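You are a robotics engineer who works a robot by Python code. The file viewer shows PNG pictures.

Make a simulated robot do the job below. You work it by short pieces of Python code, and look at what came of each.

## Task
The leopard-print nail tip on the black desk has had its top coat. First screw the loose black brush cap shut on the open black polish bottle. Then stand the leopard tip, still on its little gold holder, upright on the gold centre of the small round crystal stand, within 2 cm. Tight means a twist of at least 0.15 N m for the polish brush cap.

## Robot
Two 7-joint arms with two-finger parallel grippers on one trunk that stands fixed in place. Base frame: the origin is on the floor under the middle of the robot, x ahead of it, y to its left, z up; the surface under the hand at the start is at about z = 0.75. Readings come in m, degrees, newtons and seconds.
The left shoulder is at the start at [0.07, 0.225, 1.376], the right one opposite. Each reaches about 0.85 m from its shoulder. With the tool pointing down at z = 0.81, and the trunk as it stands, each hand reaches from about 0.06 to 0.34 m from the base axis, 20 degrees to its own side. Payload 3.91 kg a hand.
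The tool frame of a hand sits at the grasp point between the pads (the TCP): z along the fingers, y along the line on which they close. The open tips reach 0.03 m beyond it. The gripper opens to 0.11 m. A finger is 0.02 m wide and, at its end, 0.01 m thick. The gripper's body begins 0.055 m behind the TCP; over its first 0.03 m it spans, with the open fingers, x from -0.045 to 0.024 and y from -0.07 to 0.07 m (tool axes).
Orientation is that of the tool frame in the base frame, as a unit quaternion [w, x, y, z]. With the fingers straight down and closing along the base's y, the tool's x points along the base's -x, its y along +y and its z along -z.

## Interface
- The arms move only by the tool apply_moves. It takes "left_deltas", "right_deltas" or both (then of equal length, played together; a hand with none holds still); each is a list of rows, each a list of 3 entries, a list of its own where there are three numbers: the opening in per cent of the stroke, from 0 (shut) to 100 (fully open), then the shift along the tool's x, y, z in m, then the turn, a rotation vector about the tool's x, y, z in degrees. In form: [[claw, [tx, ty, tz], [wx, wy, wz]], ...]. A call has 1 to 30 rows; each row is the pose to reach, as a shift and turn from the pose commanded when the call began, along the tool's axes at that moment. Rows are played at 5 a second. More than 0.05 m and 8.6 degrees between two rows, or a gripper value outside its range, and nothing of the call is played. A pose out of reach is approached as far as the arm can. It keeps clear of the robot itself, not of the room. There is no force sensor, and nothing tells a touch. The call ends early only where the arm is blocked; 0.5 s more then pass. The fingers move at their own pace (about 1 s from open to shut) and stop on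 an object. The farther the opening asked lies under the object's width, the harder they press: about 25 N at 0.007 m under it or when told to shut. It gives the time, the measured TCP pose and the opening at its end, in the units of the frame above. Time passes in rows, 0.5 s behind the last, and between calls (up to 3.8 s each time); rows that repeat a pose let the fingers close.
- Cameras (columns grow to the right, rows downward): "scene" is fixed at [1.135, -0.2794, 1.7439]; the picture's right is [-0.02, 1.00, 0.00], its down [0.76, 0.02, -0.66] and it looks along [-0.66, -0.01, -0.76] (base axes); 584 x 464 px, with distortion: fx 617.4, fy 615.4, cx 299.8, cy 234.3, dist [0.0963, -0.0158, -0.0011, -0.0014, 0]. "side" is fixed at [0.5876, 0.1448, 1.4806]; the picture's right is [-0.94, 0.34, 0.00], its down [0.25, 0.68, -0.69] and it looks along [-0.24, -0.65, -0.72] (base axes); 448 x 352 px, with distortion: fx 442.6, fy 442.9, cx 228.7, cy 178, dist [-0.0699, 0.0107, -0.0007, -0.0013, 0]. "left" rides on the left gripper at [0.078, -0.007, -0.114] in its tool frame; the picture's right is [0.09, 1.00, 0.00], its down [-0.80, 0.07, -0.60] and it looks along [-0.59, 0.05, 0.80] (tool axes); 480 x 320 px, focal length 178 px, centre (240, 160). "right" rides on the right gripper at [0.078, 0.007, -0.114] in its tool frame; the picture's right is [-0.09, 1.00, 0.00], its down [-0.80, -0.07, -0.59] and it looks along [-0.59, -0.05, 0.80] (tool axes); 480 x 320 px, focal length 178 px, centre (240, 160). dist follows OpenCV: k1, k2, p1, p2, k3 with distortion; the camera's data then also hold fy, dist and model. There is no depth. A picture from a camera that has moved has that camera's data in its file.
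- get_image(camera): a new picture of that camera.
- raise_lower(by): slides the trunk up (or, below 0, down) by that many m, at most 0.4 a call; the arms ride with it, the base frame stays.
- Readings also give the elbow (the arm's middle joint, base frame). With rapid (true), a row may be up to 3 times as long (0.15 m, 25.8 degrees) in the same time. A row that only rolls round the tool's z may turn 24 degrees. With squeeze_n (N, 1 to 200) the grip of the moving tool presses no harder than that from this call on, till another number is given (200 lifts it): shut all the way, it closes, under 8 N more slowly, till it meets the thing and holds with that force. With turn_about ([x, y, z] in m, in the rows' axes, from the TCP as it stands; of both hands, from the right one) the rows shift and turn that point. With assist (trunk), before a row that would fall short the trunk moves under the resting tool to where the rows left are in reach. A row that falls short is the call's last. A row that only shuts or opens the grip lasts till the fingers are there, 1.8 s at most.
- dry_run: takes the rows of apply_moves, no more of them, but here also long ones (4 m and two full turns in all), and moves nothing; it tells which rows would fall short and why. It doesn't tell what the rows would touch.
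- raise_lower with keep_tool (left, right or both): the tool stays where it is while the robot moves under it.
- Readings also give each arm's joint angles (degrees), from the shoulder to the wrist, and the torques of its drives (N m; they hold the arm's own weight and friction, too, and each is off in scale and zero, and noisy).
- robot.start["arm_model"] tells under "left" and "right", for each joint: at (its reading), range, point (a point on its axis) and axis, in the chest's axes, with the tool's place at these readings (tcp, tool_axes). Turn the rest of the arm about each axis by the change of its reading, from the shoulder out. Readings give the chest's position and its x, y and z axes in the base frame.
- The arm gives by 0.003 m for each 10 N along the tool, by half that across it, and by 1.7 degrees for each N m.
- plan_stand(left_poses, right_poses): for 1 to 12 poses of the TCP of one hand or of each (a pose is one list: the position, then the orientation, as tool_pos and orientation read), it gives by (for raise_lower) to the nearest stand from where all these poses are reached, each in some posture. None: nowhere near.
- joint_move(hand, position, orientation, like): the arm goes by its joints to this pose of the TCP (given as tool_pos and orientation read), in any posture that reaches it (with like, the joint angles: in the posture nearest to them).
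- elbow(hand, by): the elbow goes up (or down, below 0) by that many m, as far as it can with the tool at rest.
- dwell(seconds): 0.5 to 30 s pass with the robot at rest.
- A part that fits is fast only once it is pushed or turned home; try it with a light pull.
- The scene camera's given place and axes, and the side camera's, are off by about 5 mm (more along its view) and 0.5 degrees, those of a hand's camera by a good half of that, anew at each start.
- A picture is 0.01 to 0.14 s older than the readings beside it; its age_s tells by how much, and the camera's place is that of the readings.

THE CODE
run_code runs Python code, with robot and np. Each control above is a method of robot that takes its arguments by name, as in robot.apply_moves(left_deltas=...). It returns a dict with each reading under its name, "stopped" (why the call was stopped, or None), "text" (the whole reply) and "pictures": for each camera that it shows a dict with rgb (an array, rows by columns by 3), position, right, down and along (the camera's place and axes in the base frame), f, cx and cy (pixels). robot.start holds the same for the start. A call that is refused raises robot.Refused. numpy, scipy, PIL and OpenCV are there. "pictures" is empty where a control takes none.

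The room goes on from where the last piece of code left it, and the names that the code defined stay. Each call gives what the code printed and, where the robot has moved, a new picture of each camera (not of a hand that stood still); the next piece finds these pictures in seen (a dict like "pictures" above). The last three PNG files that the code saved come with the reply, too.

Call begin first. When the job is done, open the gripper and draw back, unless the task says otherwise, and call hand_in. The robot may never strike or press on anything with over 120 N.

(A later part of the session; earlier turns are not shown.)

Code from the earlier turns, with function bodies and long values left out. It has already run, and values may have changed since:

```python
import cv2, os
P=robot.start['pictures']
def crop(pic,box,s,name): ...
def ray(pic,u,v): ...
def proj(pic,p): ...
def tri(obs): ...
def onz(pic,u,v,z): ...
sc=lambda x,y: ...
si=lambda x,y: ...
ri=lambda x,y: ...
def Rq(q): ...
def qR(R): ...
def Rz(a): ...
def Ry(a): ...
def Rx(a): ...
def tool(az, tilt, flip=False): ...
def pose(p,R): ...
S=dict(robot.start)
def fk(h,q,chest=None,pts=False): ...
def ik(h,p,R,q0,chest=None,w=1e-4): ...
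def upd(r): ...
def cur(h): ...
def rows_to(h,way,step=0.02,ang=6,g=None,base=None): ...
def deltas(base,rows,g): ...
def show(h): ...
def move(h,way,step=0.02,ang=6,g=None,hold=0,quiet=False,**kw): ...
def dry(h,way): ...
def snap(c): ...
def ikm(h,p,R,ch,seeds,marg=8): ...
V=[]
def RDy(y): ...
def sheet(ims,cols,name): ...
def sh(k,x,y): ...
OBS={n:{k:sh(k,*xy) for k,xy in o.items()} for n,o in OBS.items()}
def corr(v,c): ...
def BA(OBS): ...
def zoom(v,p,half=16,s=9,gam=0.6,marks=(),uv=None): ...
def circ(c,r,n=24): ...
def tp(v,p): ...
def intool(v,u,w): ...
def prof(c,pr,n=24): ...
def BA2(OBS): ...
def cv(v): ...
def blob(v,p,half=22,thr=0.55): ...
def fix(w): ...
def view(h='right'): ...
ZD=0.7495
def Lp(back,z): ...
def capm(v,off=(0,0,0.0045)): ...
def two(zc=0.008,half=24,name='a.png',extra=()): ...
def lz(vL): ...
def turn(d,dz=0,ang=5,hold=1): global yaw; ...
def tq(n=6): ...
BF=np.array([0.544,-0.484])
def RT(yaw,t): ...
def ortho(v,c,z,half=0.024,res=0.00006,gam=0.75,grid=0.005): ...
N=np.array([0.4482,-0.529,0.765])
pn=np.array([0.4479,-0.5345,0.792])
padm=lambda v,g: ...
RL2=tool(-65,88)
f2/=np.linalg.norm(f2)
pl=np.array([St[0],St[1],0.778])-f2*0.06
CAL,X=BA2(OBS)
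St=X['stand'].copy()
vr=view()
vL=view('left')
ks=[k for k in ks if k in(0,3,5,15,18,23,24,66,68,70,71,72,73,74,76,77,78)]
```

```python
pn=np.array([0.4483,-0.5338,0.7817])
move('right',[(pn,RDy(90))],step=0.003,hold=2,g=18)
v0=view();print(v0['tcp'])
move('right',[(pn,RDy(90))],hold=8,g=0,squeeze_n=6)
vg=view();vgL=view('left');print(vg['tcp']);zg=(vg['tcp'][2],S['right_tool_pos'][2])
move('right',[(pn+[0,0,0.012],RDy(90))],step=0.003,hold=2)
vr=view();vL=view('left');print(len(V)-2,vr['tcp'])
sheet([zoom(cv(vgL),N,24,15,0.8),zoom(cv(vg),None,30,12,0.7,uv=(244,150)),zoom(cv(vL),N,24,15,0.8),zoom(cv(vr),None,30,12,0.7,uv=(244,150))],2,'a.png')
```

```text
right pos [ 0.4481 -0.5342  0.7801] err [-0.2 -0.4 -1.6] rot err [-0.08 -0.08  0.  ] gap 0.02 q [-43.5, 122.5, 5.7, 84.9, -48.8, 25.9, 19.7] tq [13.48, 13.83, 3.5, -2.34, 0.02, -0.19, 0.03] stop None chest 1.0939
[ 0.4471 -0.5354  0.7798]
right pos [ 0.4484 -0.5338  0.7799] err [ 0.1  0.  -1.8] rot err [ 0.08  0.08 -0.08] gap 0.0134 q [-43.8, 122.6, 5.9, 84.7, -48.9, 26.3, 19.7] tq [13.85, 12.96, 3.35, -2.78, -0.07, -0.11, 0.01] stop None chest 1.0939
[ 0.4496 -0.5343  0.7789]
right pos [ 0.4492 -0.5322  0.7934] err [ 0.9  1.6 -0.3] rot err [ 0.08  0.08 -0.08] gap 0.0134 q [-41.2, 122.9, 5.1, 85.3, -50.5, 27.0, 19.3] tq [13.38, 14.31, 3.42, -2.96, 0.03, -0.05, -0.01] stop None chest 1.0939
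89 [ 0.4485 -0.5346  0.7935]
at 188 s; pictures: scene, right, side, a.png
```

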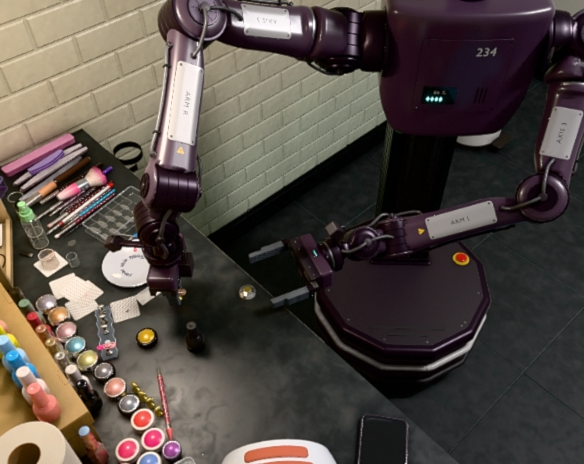

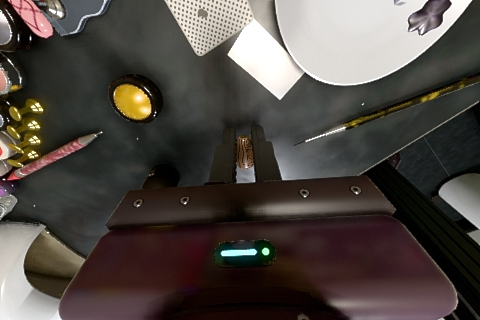

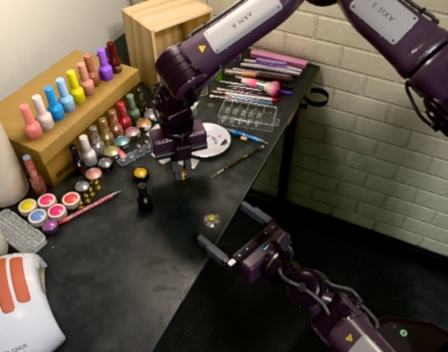

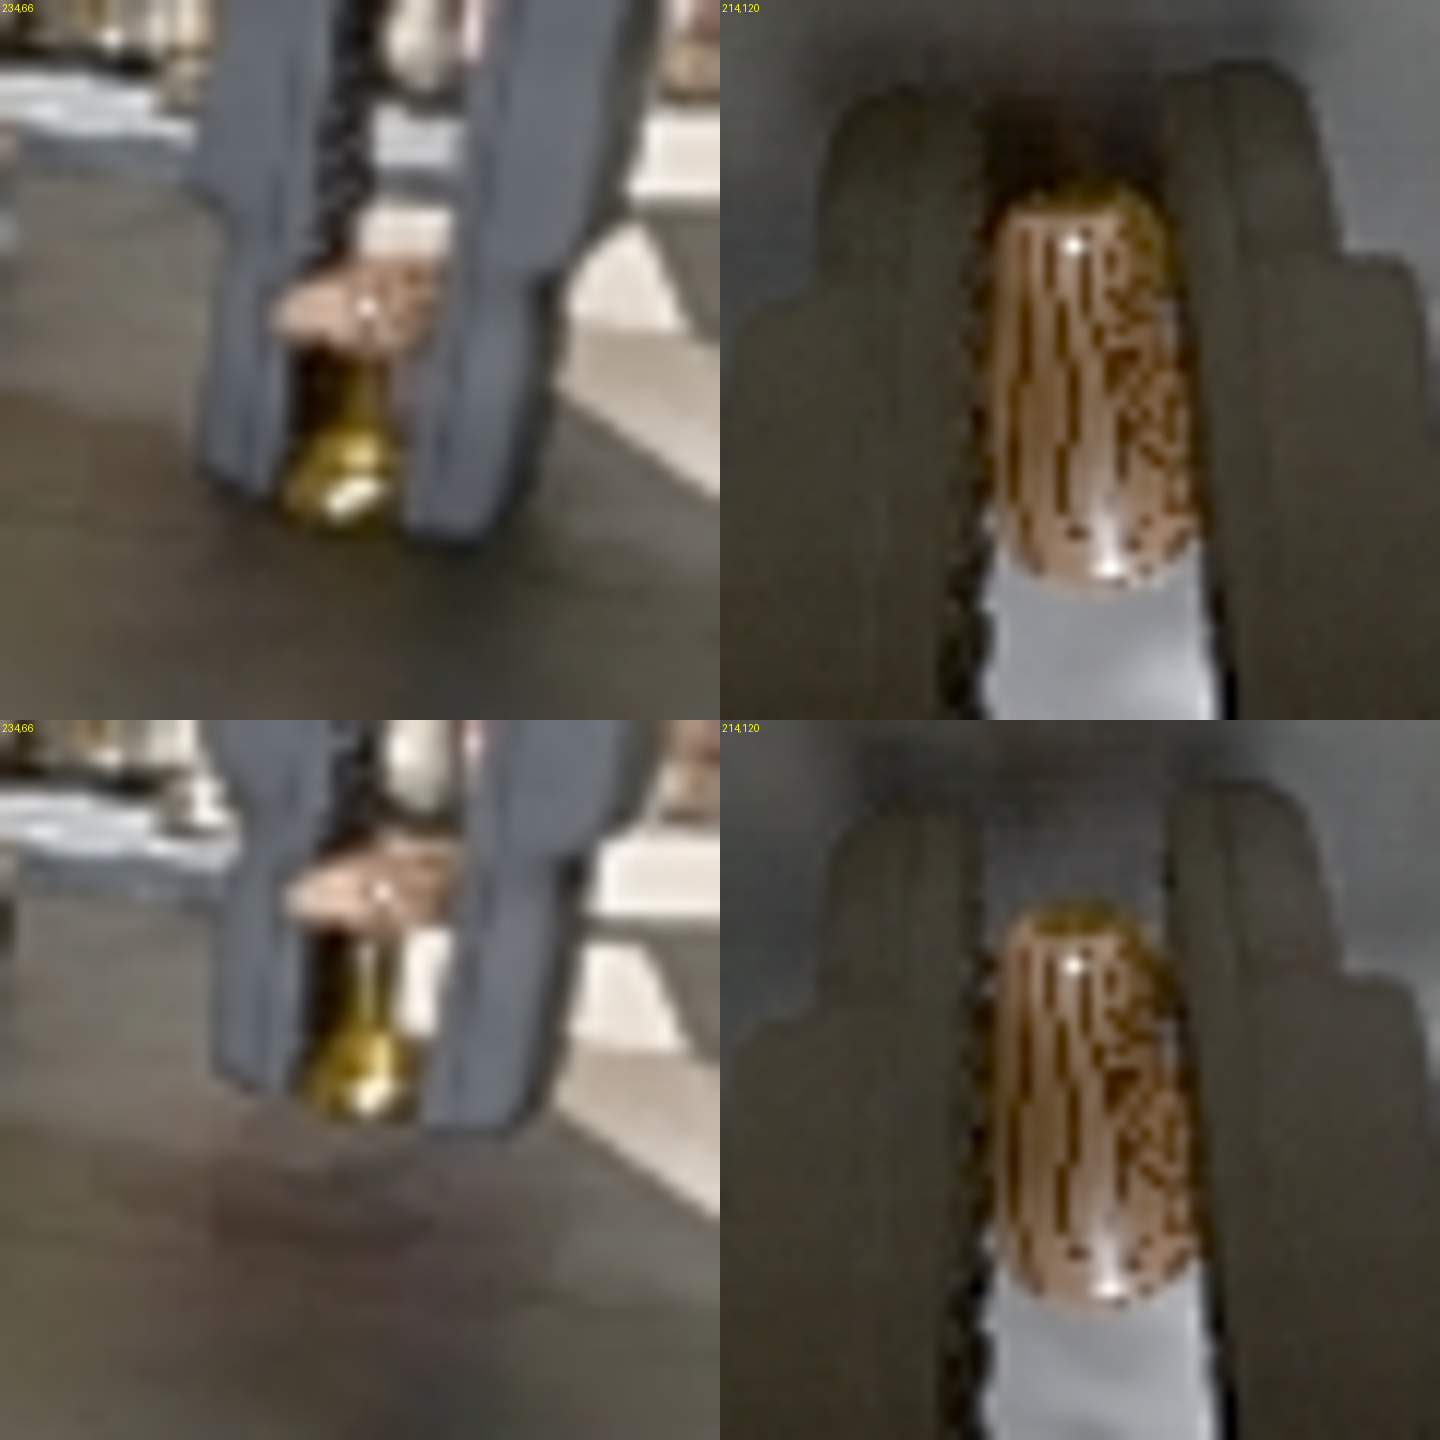

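```python
ps=np.array([St[0],St[1]-0.005,0.8085])
way=[((pn[0],pn[1],0.815),RDy(90)),((ps[0],ps[1]+0.0,0.815),RDy(90)),(ps,RDy(90))]
dry('right',way)
move('right',way,step=0.009,hold=3)
def two2(name='a.png'):
    vr,vL=view(),view('left');axis=[St+[0,0,z] for z in np.arange(0,0.04,0.003)]
    foot=[tp(vr,(-0.005+0.0067*np.cos(t),0.0067*np.sin(t),0.030)) for t in np.linspace(0,6.28,20,endpoint=False)]
    sheet([zoom(cv(vL),St+[0,0,0.012],26,14,0.8,[axis,circ(St,0.0065)]),zoom(cv(vr),None,26,14,0.7,[circ(St,0.0065)],uv=(244,140))],2,name)
    print(len(V)-2,'cam tcp',vr['tcp'],'left',vL['tcp'],'stand in tool',vr['R'].T@(St-vr['tcp']));return vr,vL
vr,vL=two2()
```

```text
every row is in reach
right pos [ 0.4246 -0.4047  0.8066] err [ 0.4068 -0.7794 -1.9   ] rot err [ 0.08  0.08 -0.08] gap 0.0134 q [-34.9, 123.3, 11.3, 108.4, -55.0, 16.9, 37.6] tq [13.26, 10.75, 3.7, -1.68, -0.12, -0.09, -0.06] stop None chest 1.0939
91 cam tcp [ 0.4251 -0.4042  0.8066] left [ 0.3995 -0.348   0.7768] stand in tool [-0.0052  0.0009  0.0412]
at 193 s; pictures: scene, right, side, a.png
```

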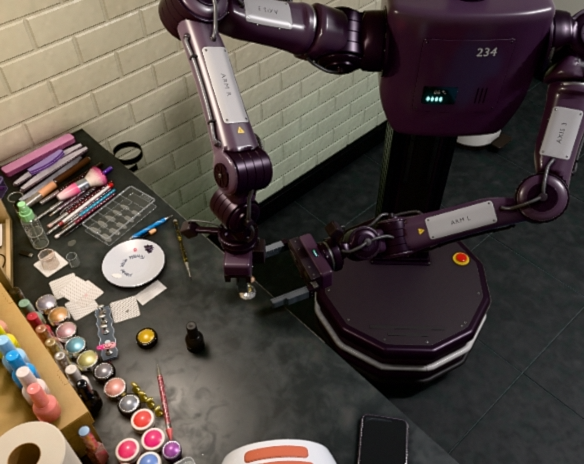

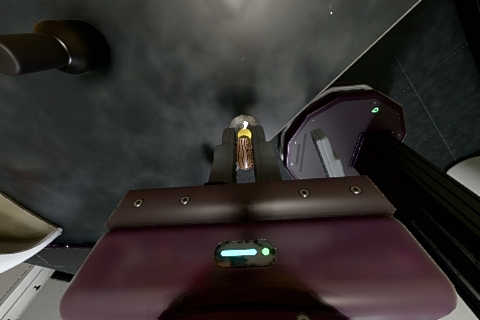

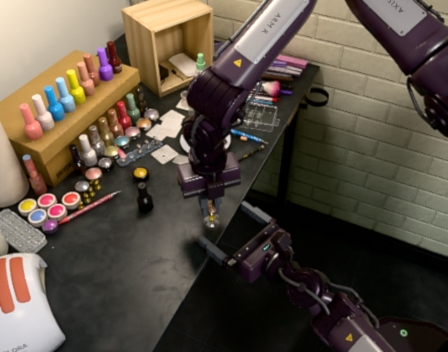

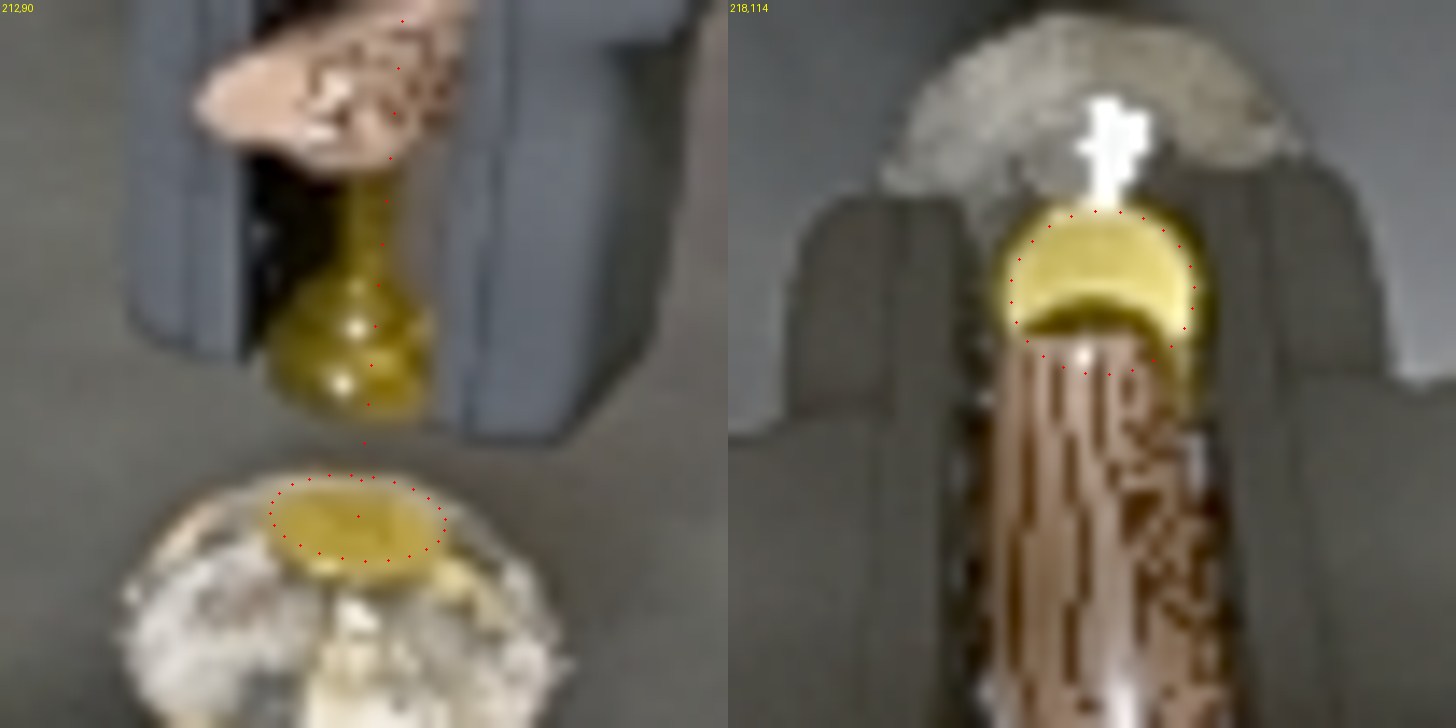

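```python
ps=ps+[-0.0006,-0.0006,0];ps[2]=0.8003
move('right',[(ps,RDy(90))],step=0.002,hold=3)
vr,vL=two2()
```

```text
right pos [ 0.4245 -0.405   0.8003] err [ 0.9068 -0.4794  0.    ] rot err [ 0.08  0.08 -0.08] gap 0.0134 q [-36.2, 123.2, 11.4, 108.1, -54.1, 16.2, 37.6] tq [13.43, 10.56, 3.83, -1.79, -0.06, -0.09, -0.03] stop None chest 1.0939
93 cam tcp [ 0.4248 -0.4049  0.7988] left [ 0.3996 -0.348   0.7767] stand in tool [-0.006   0.0006  0.0334]
at 195 s; pictures: scene, right, side, a.png
```

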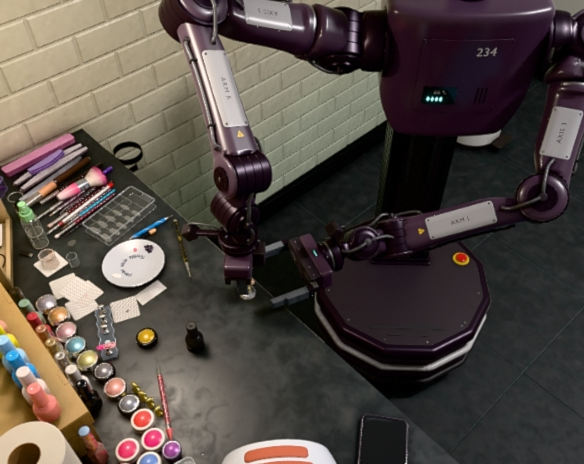

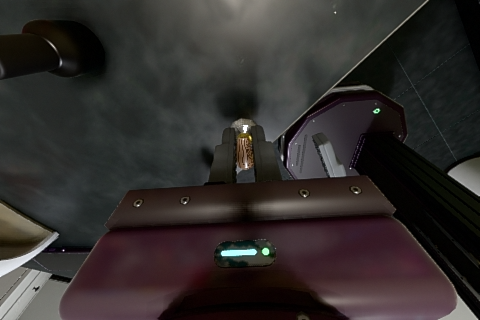

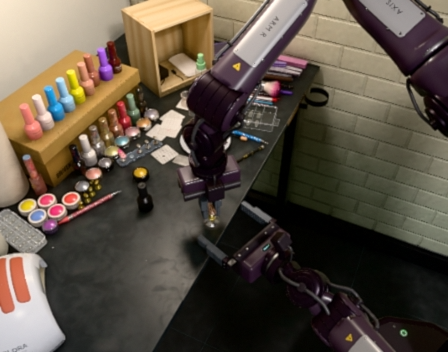

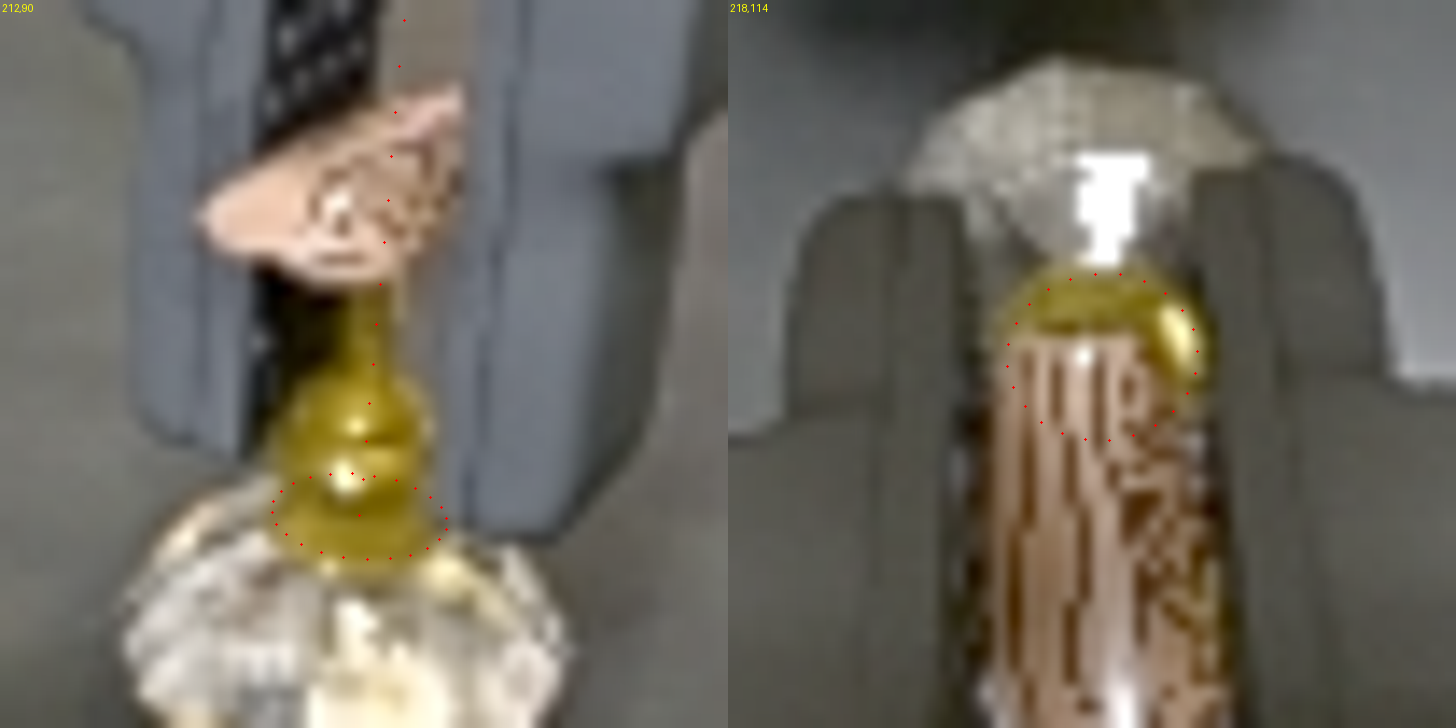

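```python
ims=[]
for z in(0.7978,0.7966,0.7956):
    ps[2]=z
    move('right',[(ps,RDy(90))],step=0.0015,hold=2)
    vr,vL=view(),view('left');print(vr['tcp'])
    ims+=[zoom(cv(vL),None,20,12,0.8,uv=(238,120)),zoom(cv(vr),None,20,12,0.7,uv=(244,136))]
sheet(ims[0::2]+ims[1::2],3,'a.png')
```

```text
right pos [ 0.4245 -0.4041  0.7972] err [ 0.9068  0.4206 -0.6   ] rot err [ 0.08  0.08 -0.08] gap 0.0134 q [-36.7, 123.2, 11.5, 108.1, -53.8, 15.9, 37.8] tq [13.62, 11.05, 3.86, -1.7, -0.11, -0.12, -0.04] stop None chest 1.0939
[ 0.4232 -0.4043  0.7961]
right pos [ 0.4237 -0.4056  0.797 ] err [ 0.1068 -1.0794  0.4   ] rot err [ 0.08  0.08 -0.08] gap 0.0134 q [-36.9, 123.2, 11.4, 108.0, -53.6, 15.9, 37.6] tq [13.0, 10.58, 3.81, -1.63, -0.11, -0.13, -0.01] stop None chest 1.0939
[ 0.4237 -0.4045  0.7955]
right pos [ 0.4239 -0.4051  0.7969] err [ 0.3068 -0.5794  1.3   ] rot err [ 0.08 -0.08 -0.08] gap 0.0134 q [-37.1, 123.2, 11.5, 107.9, -53.6, 15.8, 37.7] tq [11.54, 11.13, 3.54, -1.42, 0.1, -0.07, 0.01] stop None chest 1.0956
[ 0.4239 -0.4041  0.7954]
at 197 s; pictures: scene, right, side, a.png
```

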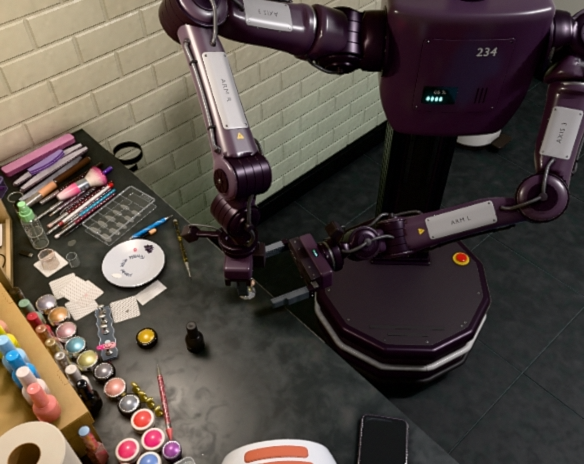

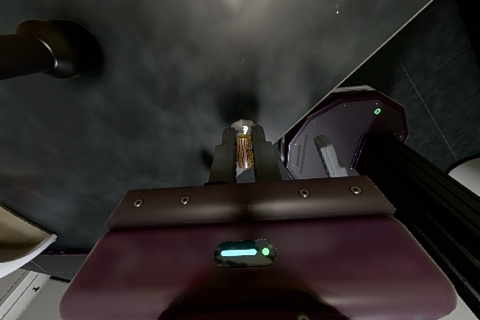

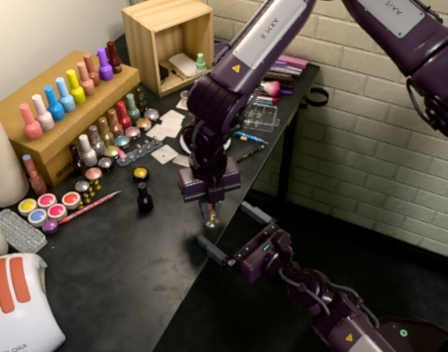

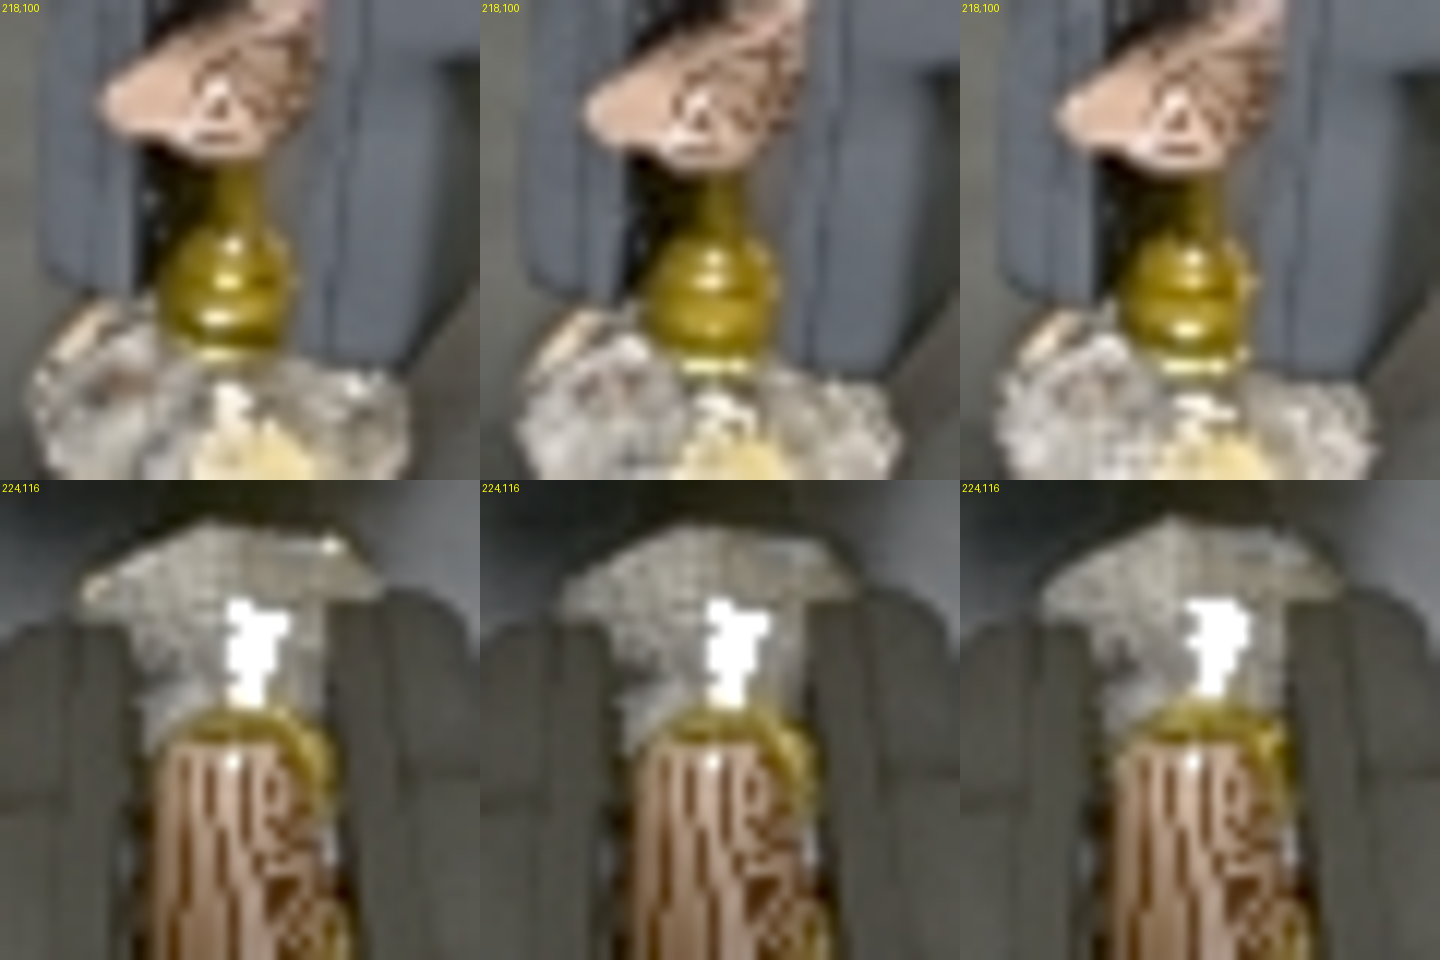

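```python
ims=[]
def pair():
    vr,vL=view(),view('left');print(vr['tcp'],vL['tcp'])
    return [zoom(cv(vL),None,24,10,0.8,uv=(238,122)),zoom(cv(vr),None,24,10,0.7,uv=(244,140))]
ps[2]=0.7969
move('right',[(ps,RDy(90))],step=0.0015,hold=2);ims+=pair()
move('right',[(ps,RDy(90))],g=16.5,hold=4);ims+=pair()
move('right',[(ps,RDy(90))],g=28,hold=4);ims+=pair()
sheet(ims[0::2]+ims[1::2],3,'a.png')
```

```text
right pos [ 0.424  -0.4041  0.7951] err [ 0.4068  0.4206 -1.8   ] rot err [ 0.08  0.08 -0.08] gap 0.0134 q [-37.0, 123.3, 11.5, 107.9, -53.6, 15.9, 37.7] tq [12.53, 11.41, 3.81, -1.35, 0.08, -0.15, 0.02] stop None chest 1.0955
[ 0.4242 -0.4043  0.7958] [ 0.3995 -0.3481  0.7768]
right pos [ 0.4239 -0.4037  0.7951] err [ 0.3068  0.8206 -1.8   ] rot err [-0.24 -0.4  -0.08] gap 0.0182 q [-36.9, 123.3, 11.5, 108.3, -53.6, 15.4, 38.0] tq [13.0, 10.8, 3.74, -1.67, -0.04, -0.12, -0.01] stop None chest 1.0955
[ 0.4247 -0.4028  0.7949] [ 0.3996 -0.348   0.7767]
right pos [ 0.4243 -0.4028  0.7957] err [ 0.7068  1.7206 -1.2   ] rot err [-0.16 -0.32 -0.08] gap 0.0311 q [-37.0, 123.3, 11.6, 108.2, -53.6, 15.5, 38.0] tq [13.1, 10.85, 3.8, -1.63, -0.08, -0.1, -0.01] stop None chest 1.0955
[ 0.4248 -0.4027  0.7948] [ 0.3996 -0.348   0.7767]
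at 201 s; pictures: scene, right, side, a.png
```

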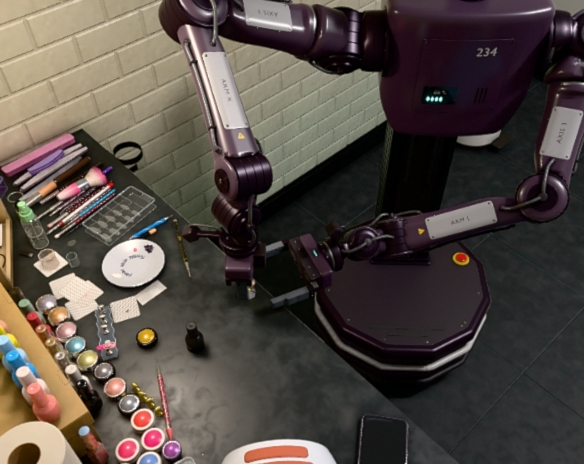

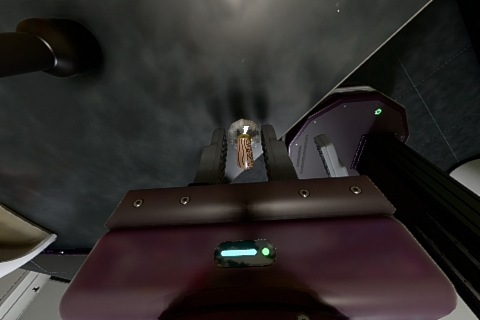

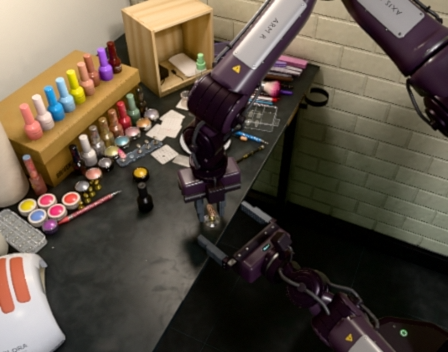

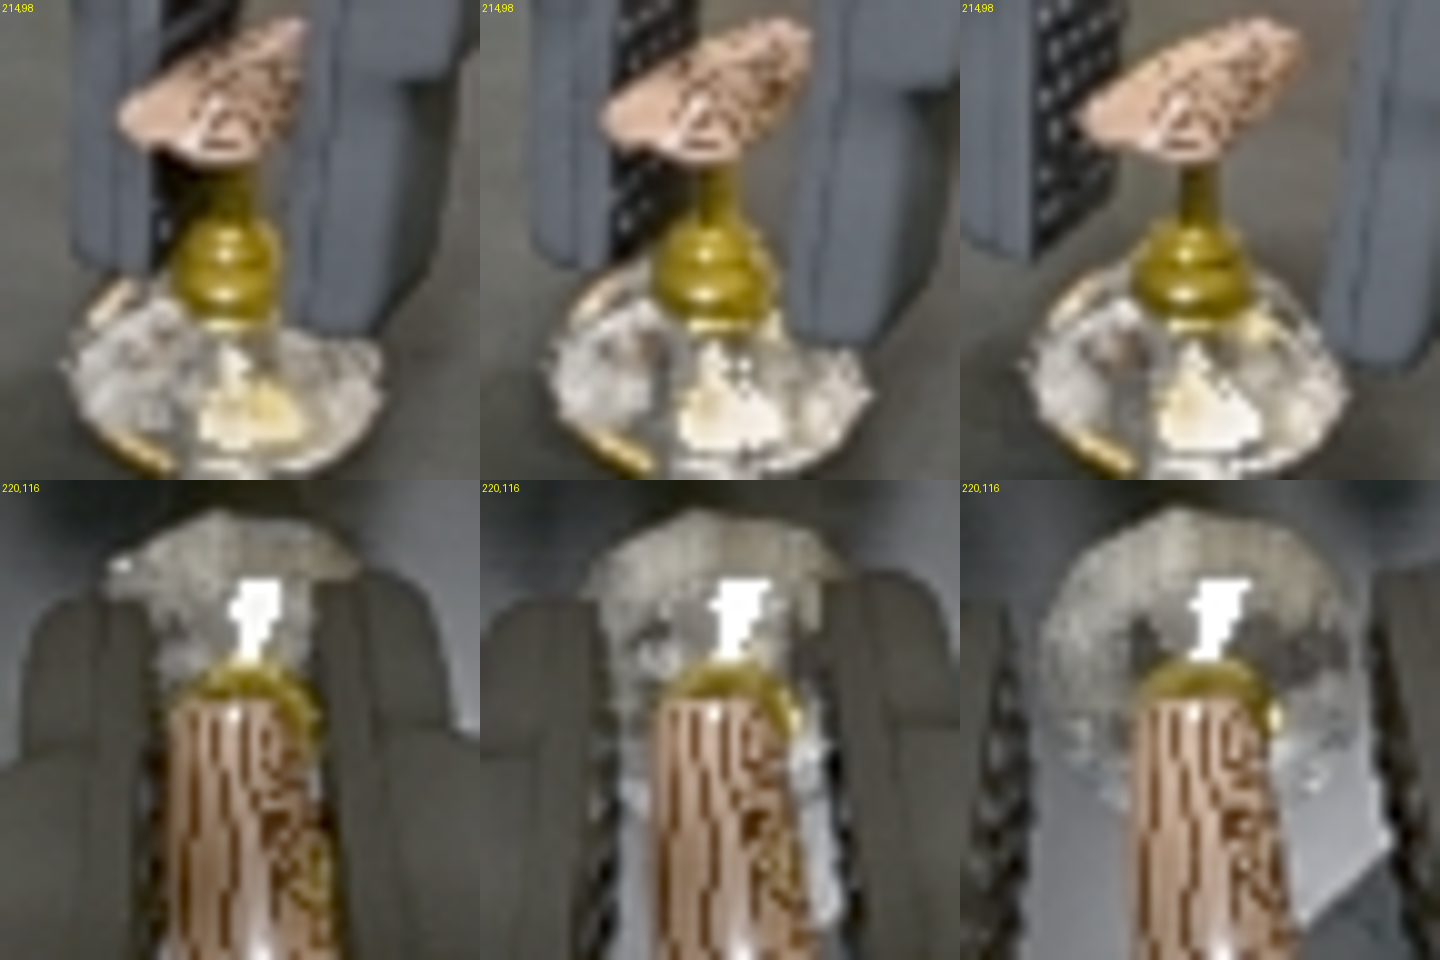

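```python
move('right',[(ps,RDy(90))],g=45,hold=2)
move('right',[(ps+[0,0,0.07],RDy(90))],step=0.01,hold=1)
vr=view();vL=view('left')
a=zoom(cv(vL),None,30,12,0.8,[circ(St,0.0065)],uv=(238,122));b=zoom(cv(vr),St,24,15,0.8,[circ(St,0.0065)])
move('right',[((0.43,-0.44,0.95),RDy(90))],step=0.02,g=100)
move('left',[(pl-f2*0.07+[0,0,0.01],RL2),((0.40,-0.18,0.85),RL2)],step=0.018)
upd(robot.dwell(seconds=5))
vr=view();vL=view('left')
sheet([a,b,zoom(cv(vL),St+[0,0,0.01],24,15,0.8),zoom(cv(vL),[*BF,0.785],30,12,0.7)],2,'a.png')
s1,s2=snap('scene'),snap('side')
sheet([crop(P['scene'],(0,130,420,464),2,'t.png'),crop(s1,(0,130,420,464),2,'t.png')],2,'b.png')
sheet([crop(P['side'],(0,40,320,352),2.6,'t.png'),crop(s2,(0,40,320,352),2.6,'t.png')],2,'c.png');os.remove('t.png')
```

```text
right pos [ 0.4254 -0.4039  0.7961] err [ 1.8068  0.6206 -0.8   ] rot err [-0.16 -0.32 -0.08] gap 0.0492 q [-37.0, 123.2, 11.5, 108.0, -53.6, 15.6, 37.8] tq [13.03, 11.21, 3.76, -1.66, -0.11, -0.11, -0.04] stop None chest 1.0955
right pos [ 0.4235 -0.4045  0.8663] err [-0.0932  0.0206 -0.6   ] rot err [-0.16 -0.32 -0.08] gap 0.0492 q [-24.2, 124.0, 10.2, 110.2, -62.2, 22.3, 36.4] tq [12.1, 12.13, 3.86, -2.15, -0.18, -0.04, -0.07] stop None chest 1.0955
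right pos [ 0.4298 -0.438   0.9515] err [-0.2  2.   1.5] rot err [0. 0. 0.] gap 0.1098 q [-14.2, 128.2, 8.0, 103.2, -70.8, 33.3, 26.8] tq [11.43, 14.43, 4.22, -3.24, -0.17, -0.04, -0.06] stop None chest 1.0955
left pos [ 0.3994 -0.1803  0.8495] err [-0.6 -0.3 -0.5] rot err [ 0.19 -0.11 -0.  ] gap 0.1095 q [58.3, 25.0, -107.7, 108.8, 29.8, -14.1, -128.1] tq [11.89, -2.02, 7.37, 4.63, 1.69, 0.51, 0.07] stop None chest 1.0959
at 214 s; pictures: scene, right, left, side, a.png, b.png, c.png
```

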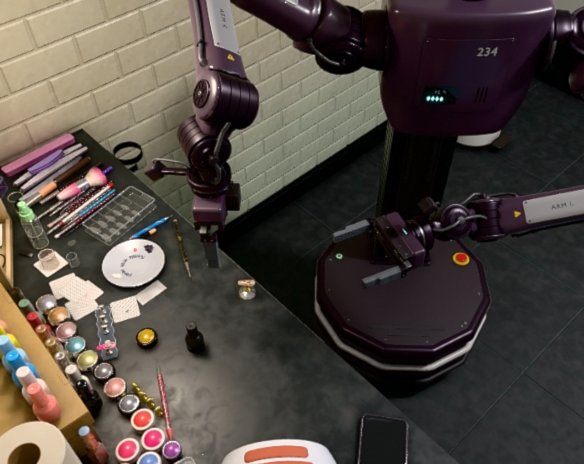

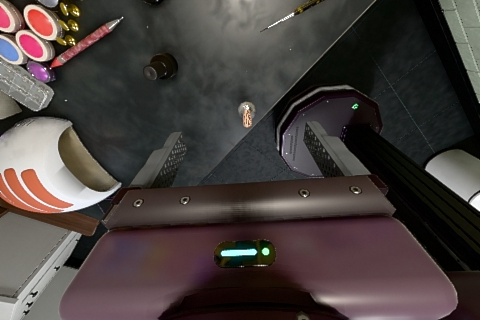

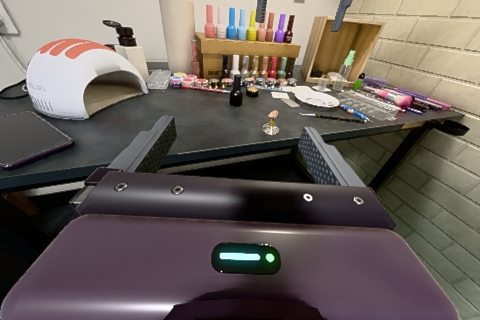

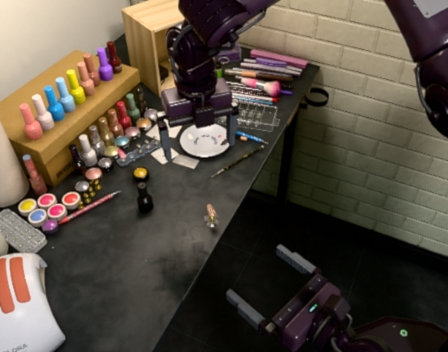

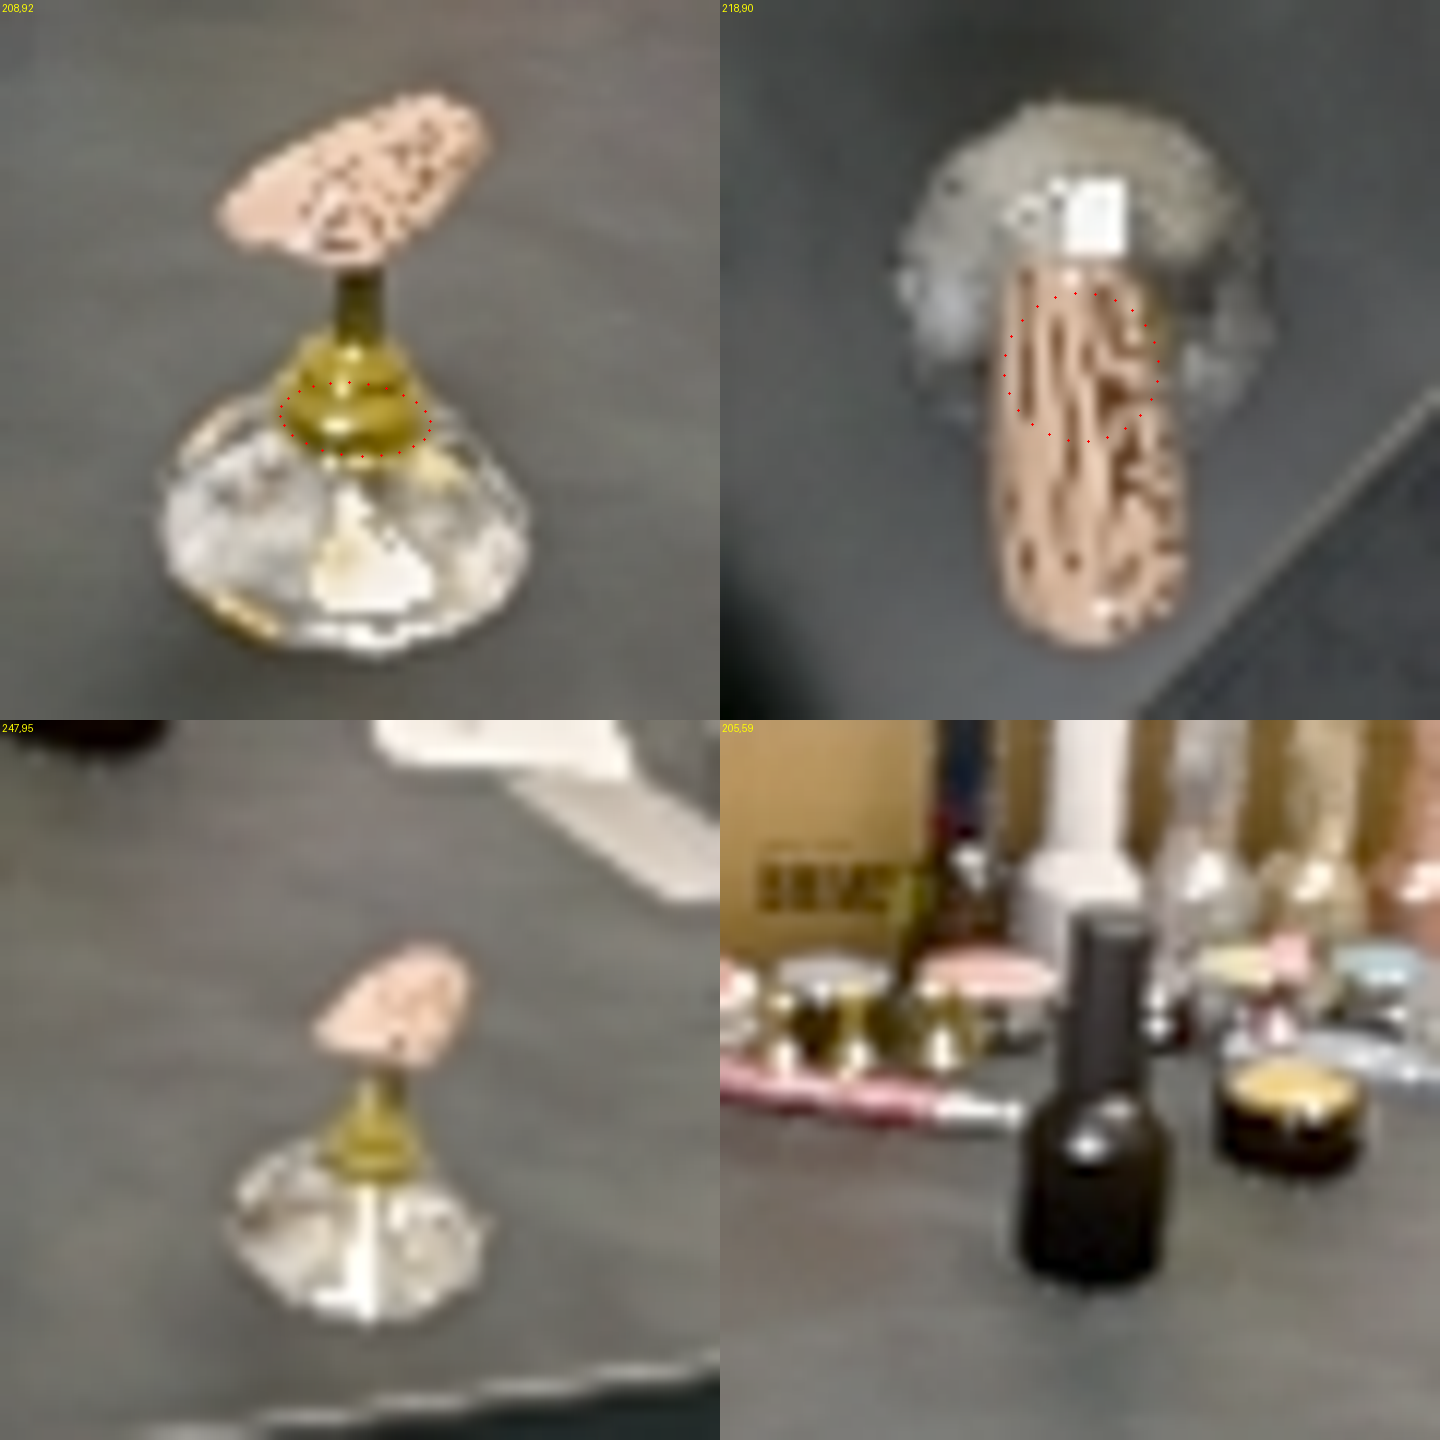

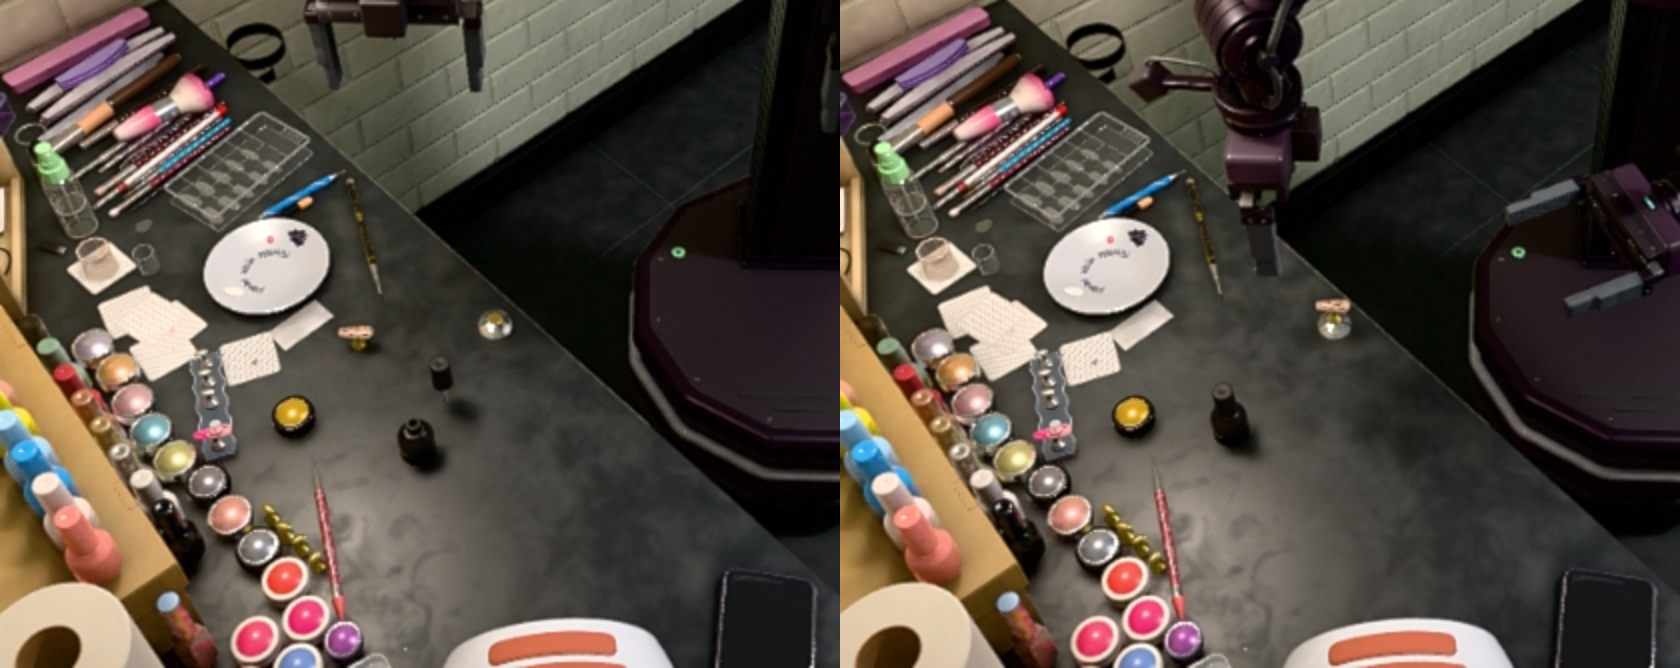

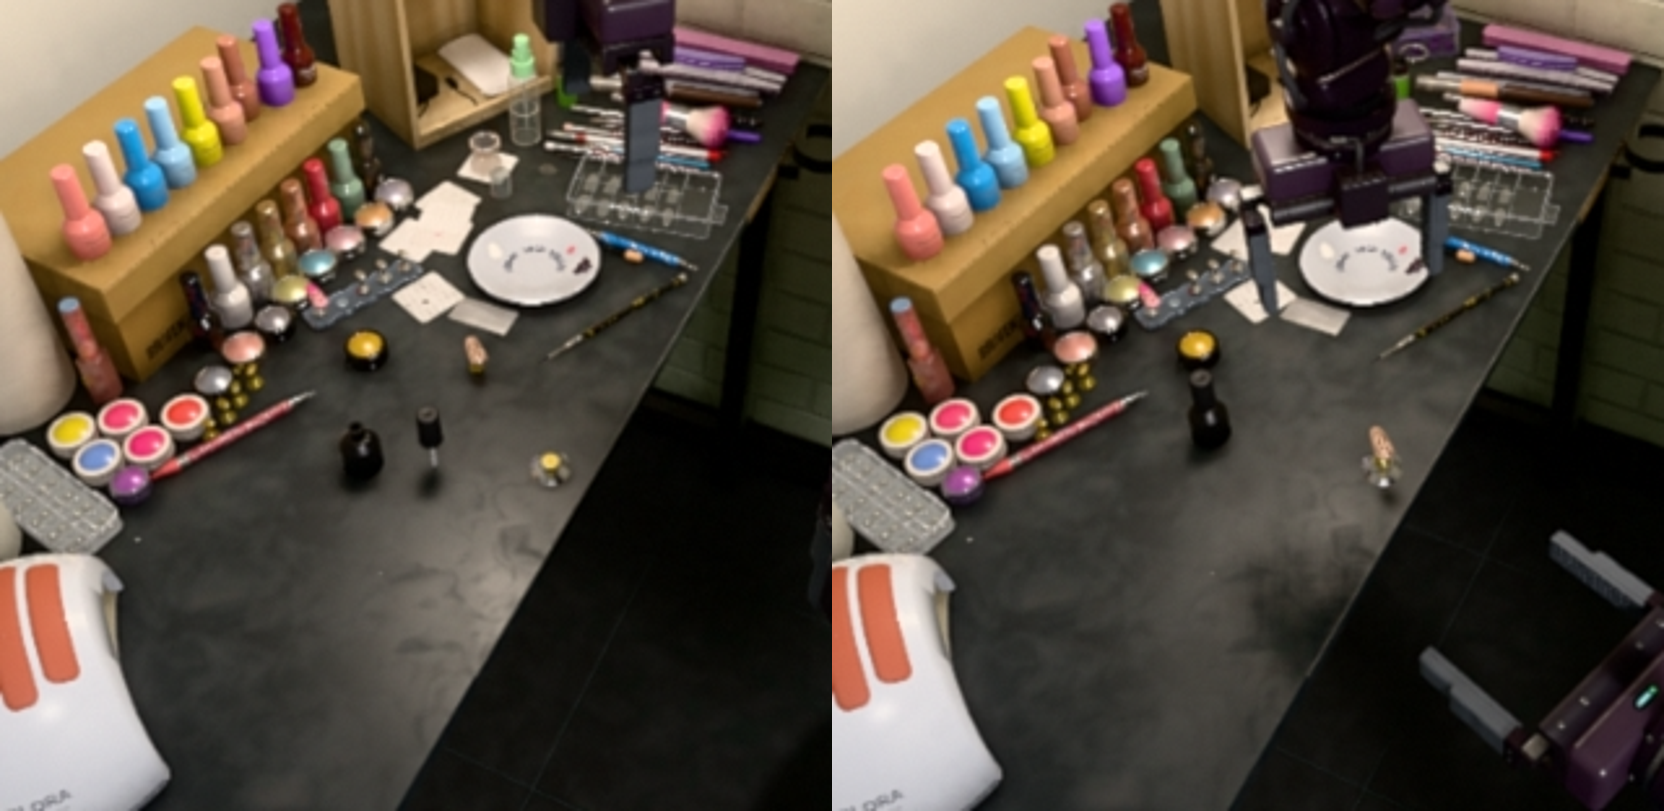

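Request:
hand_in()

```text
Handed in.
```

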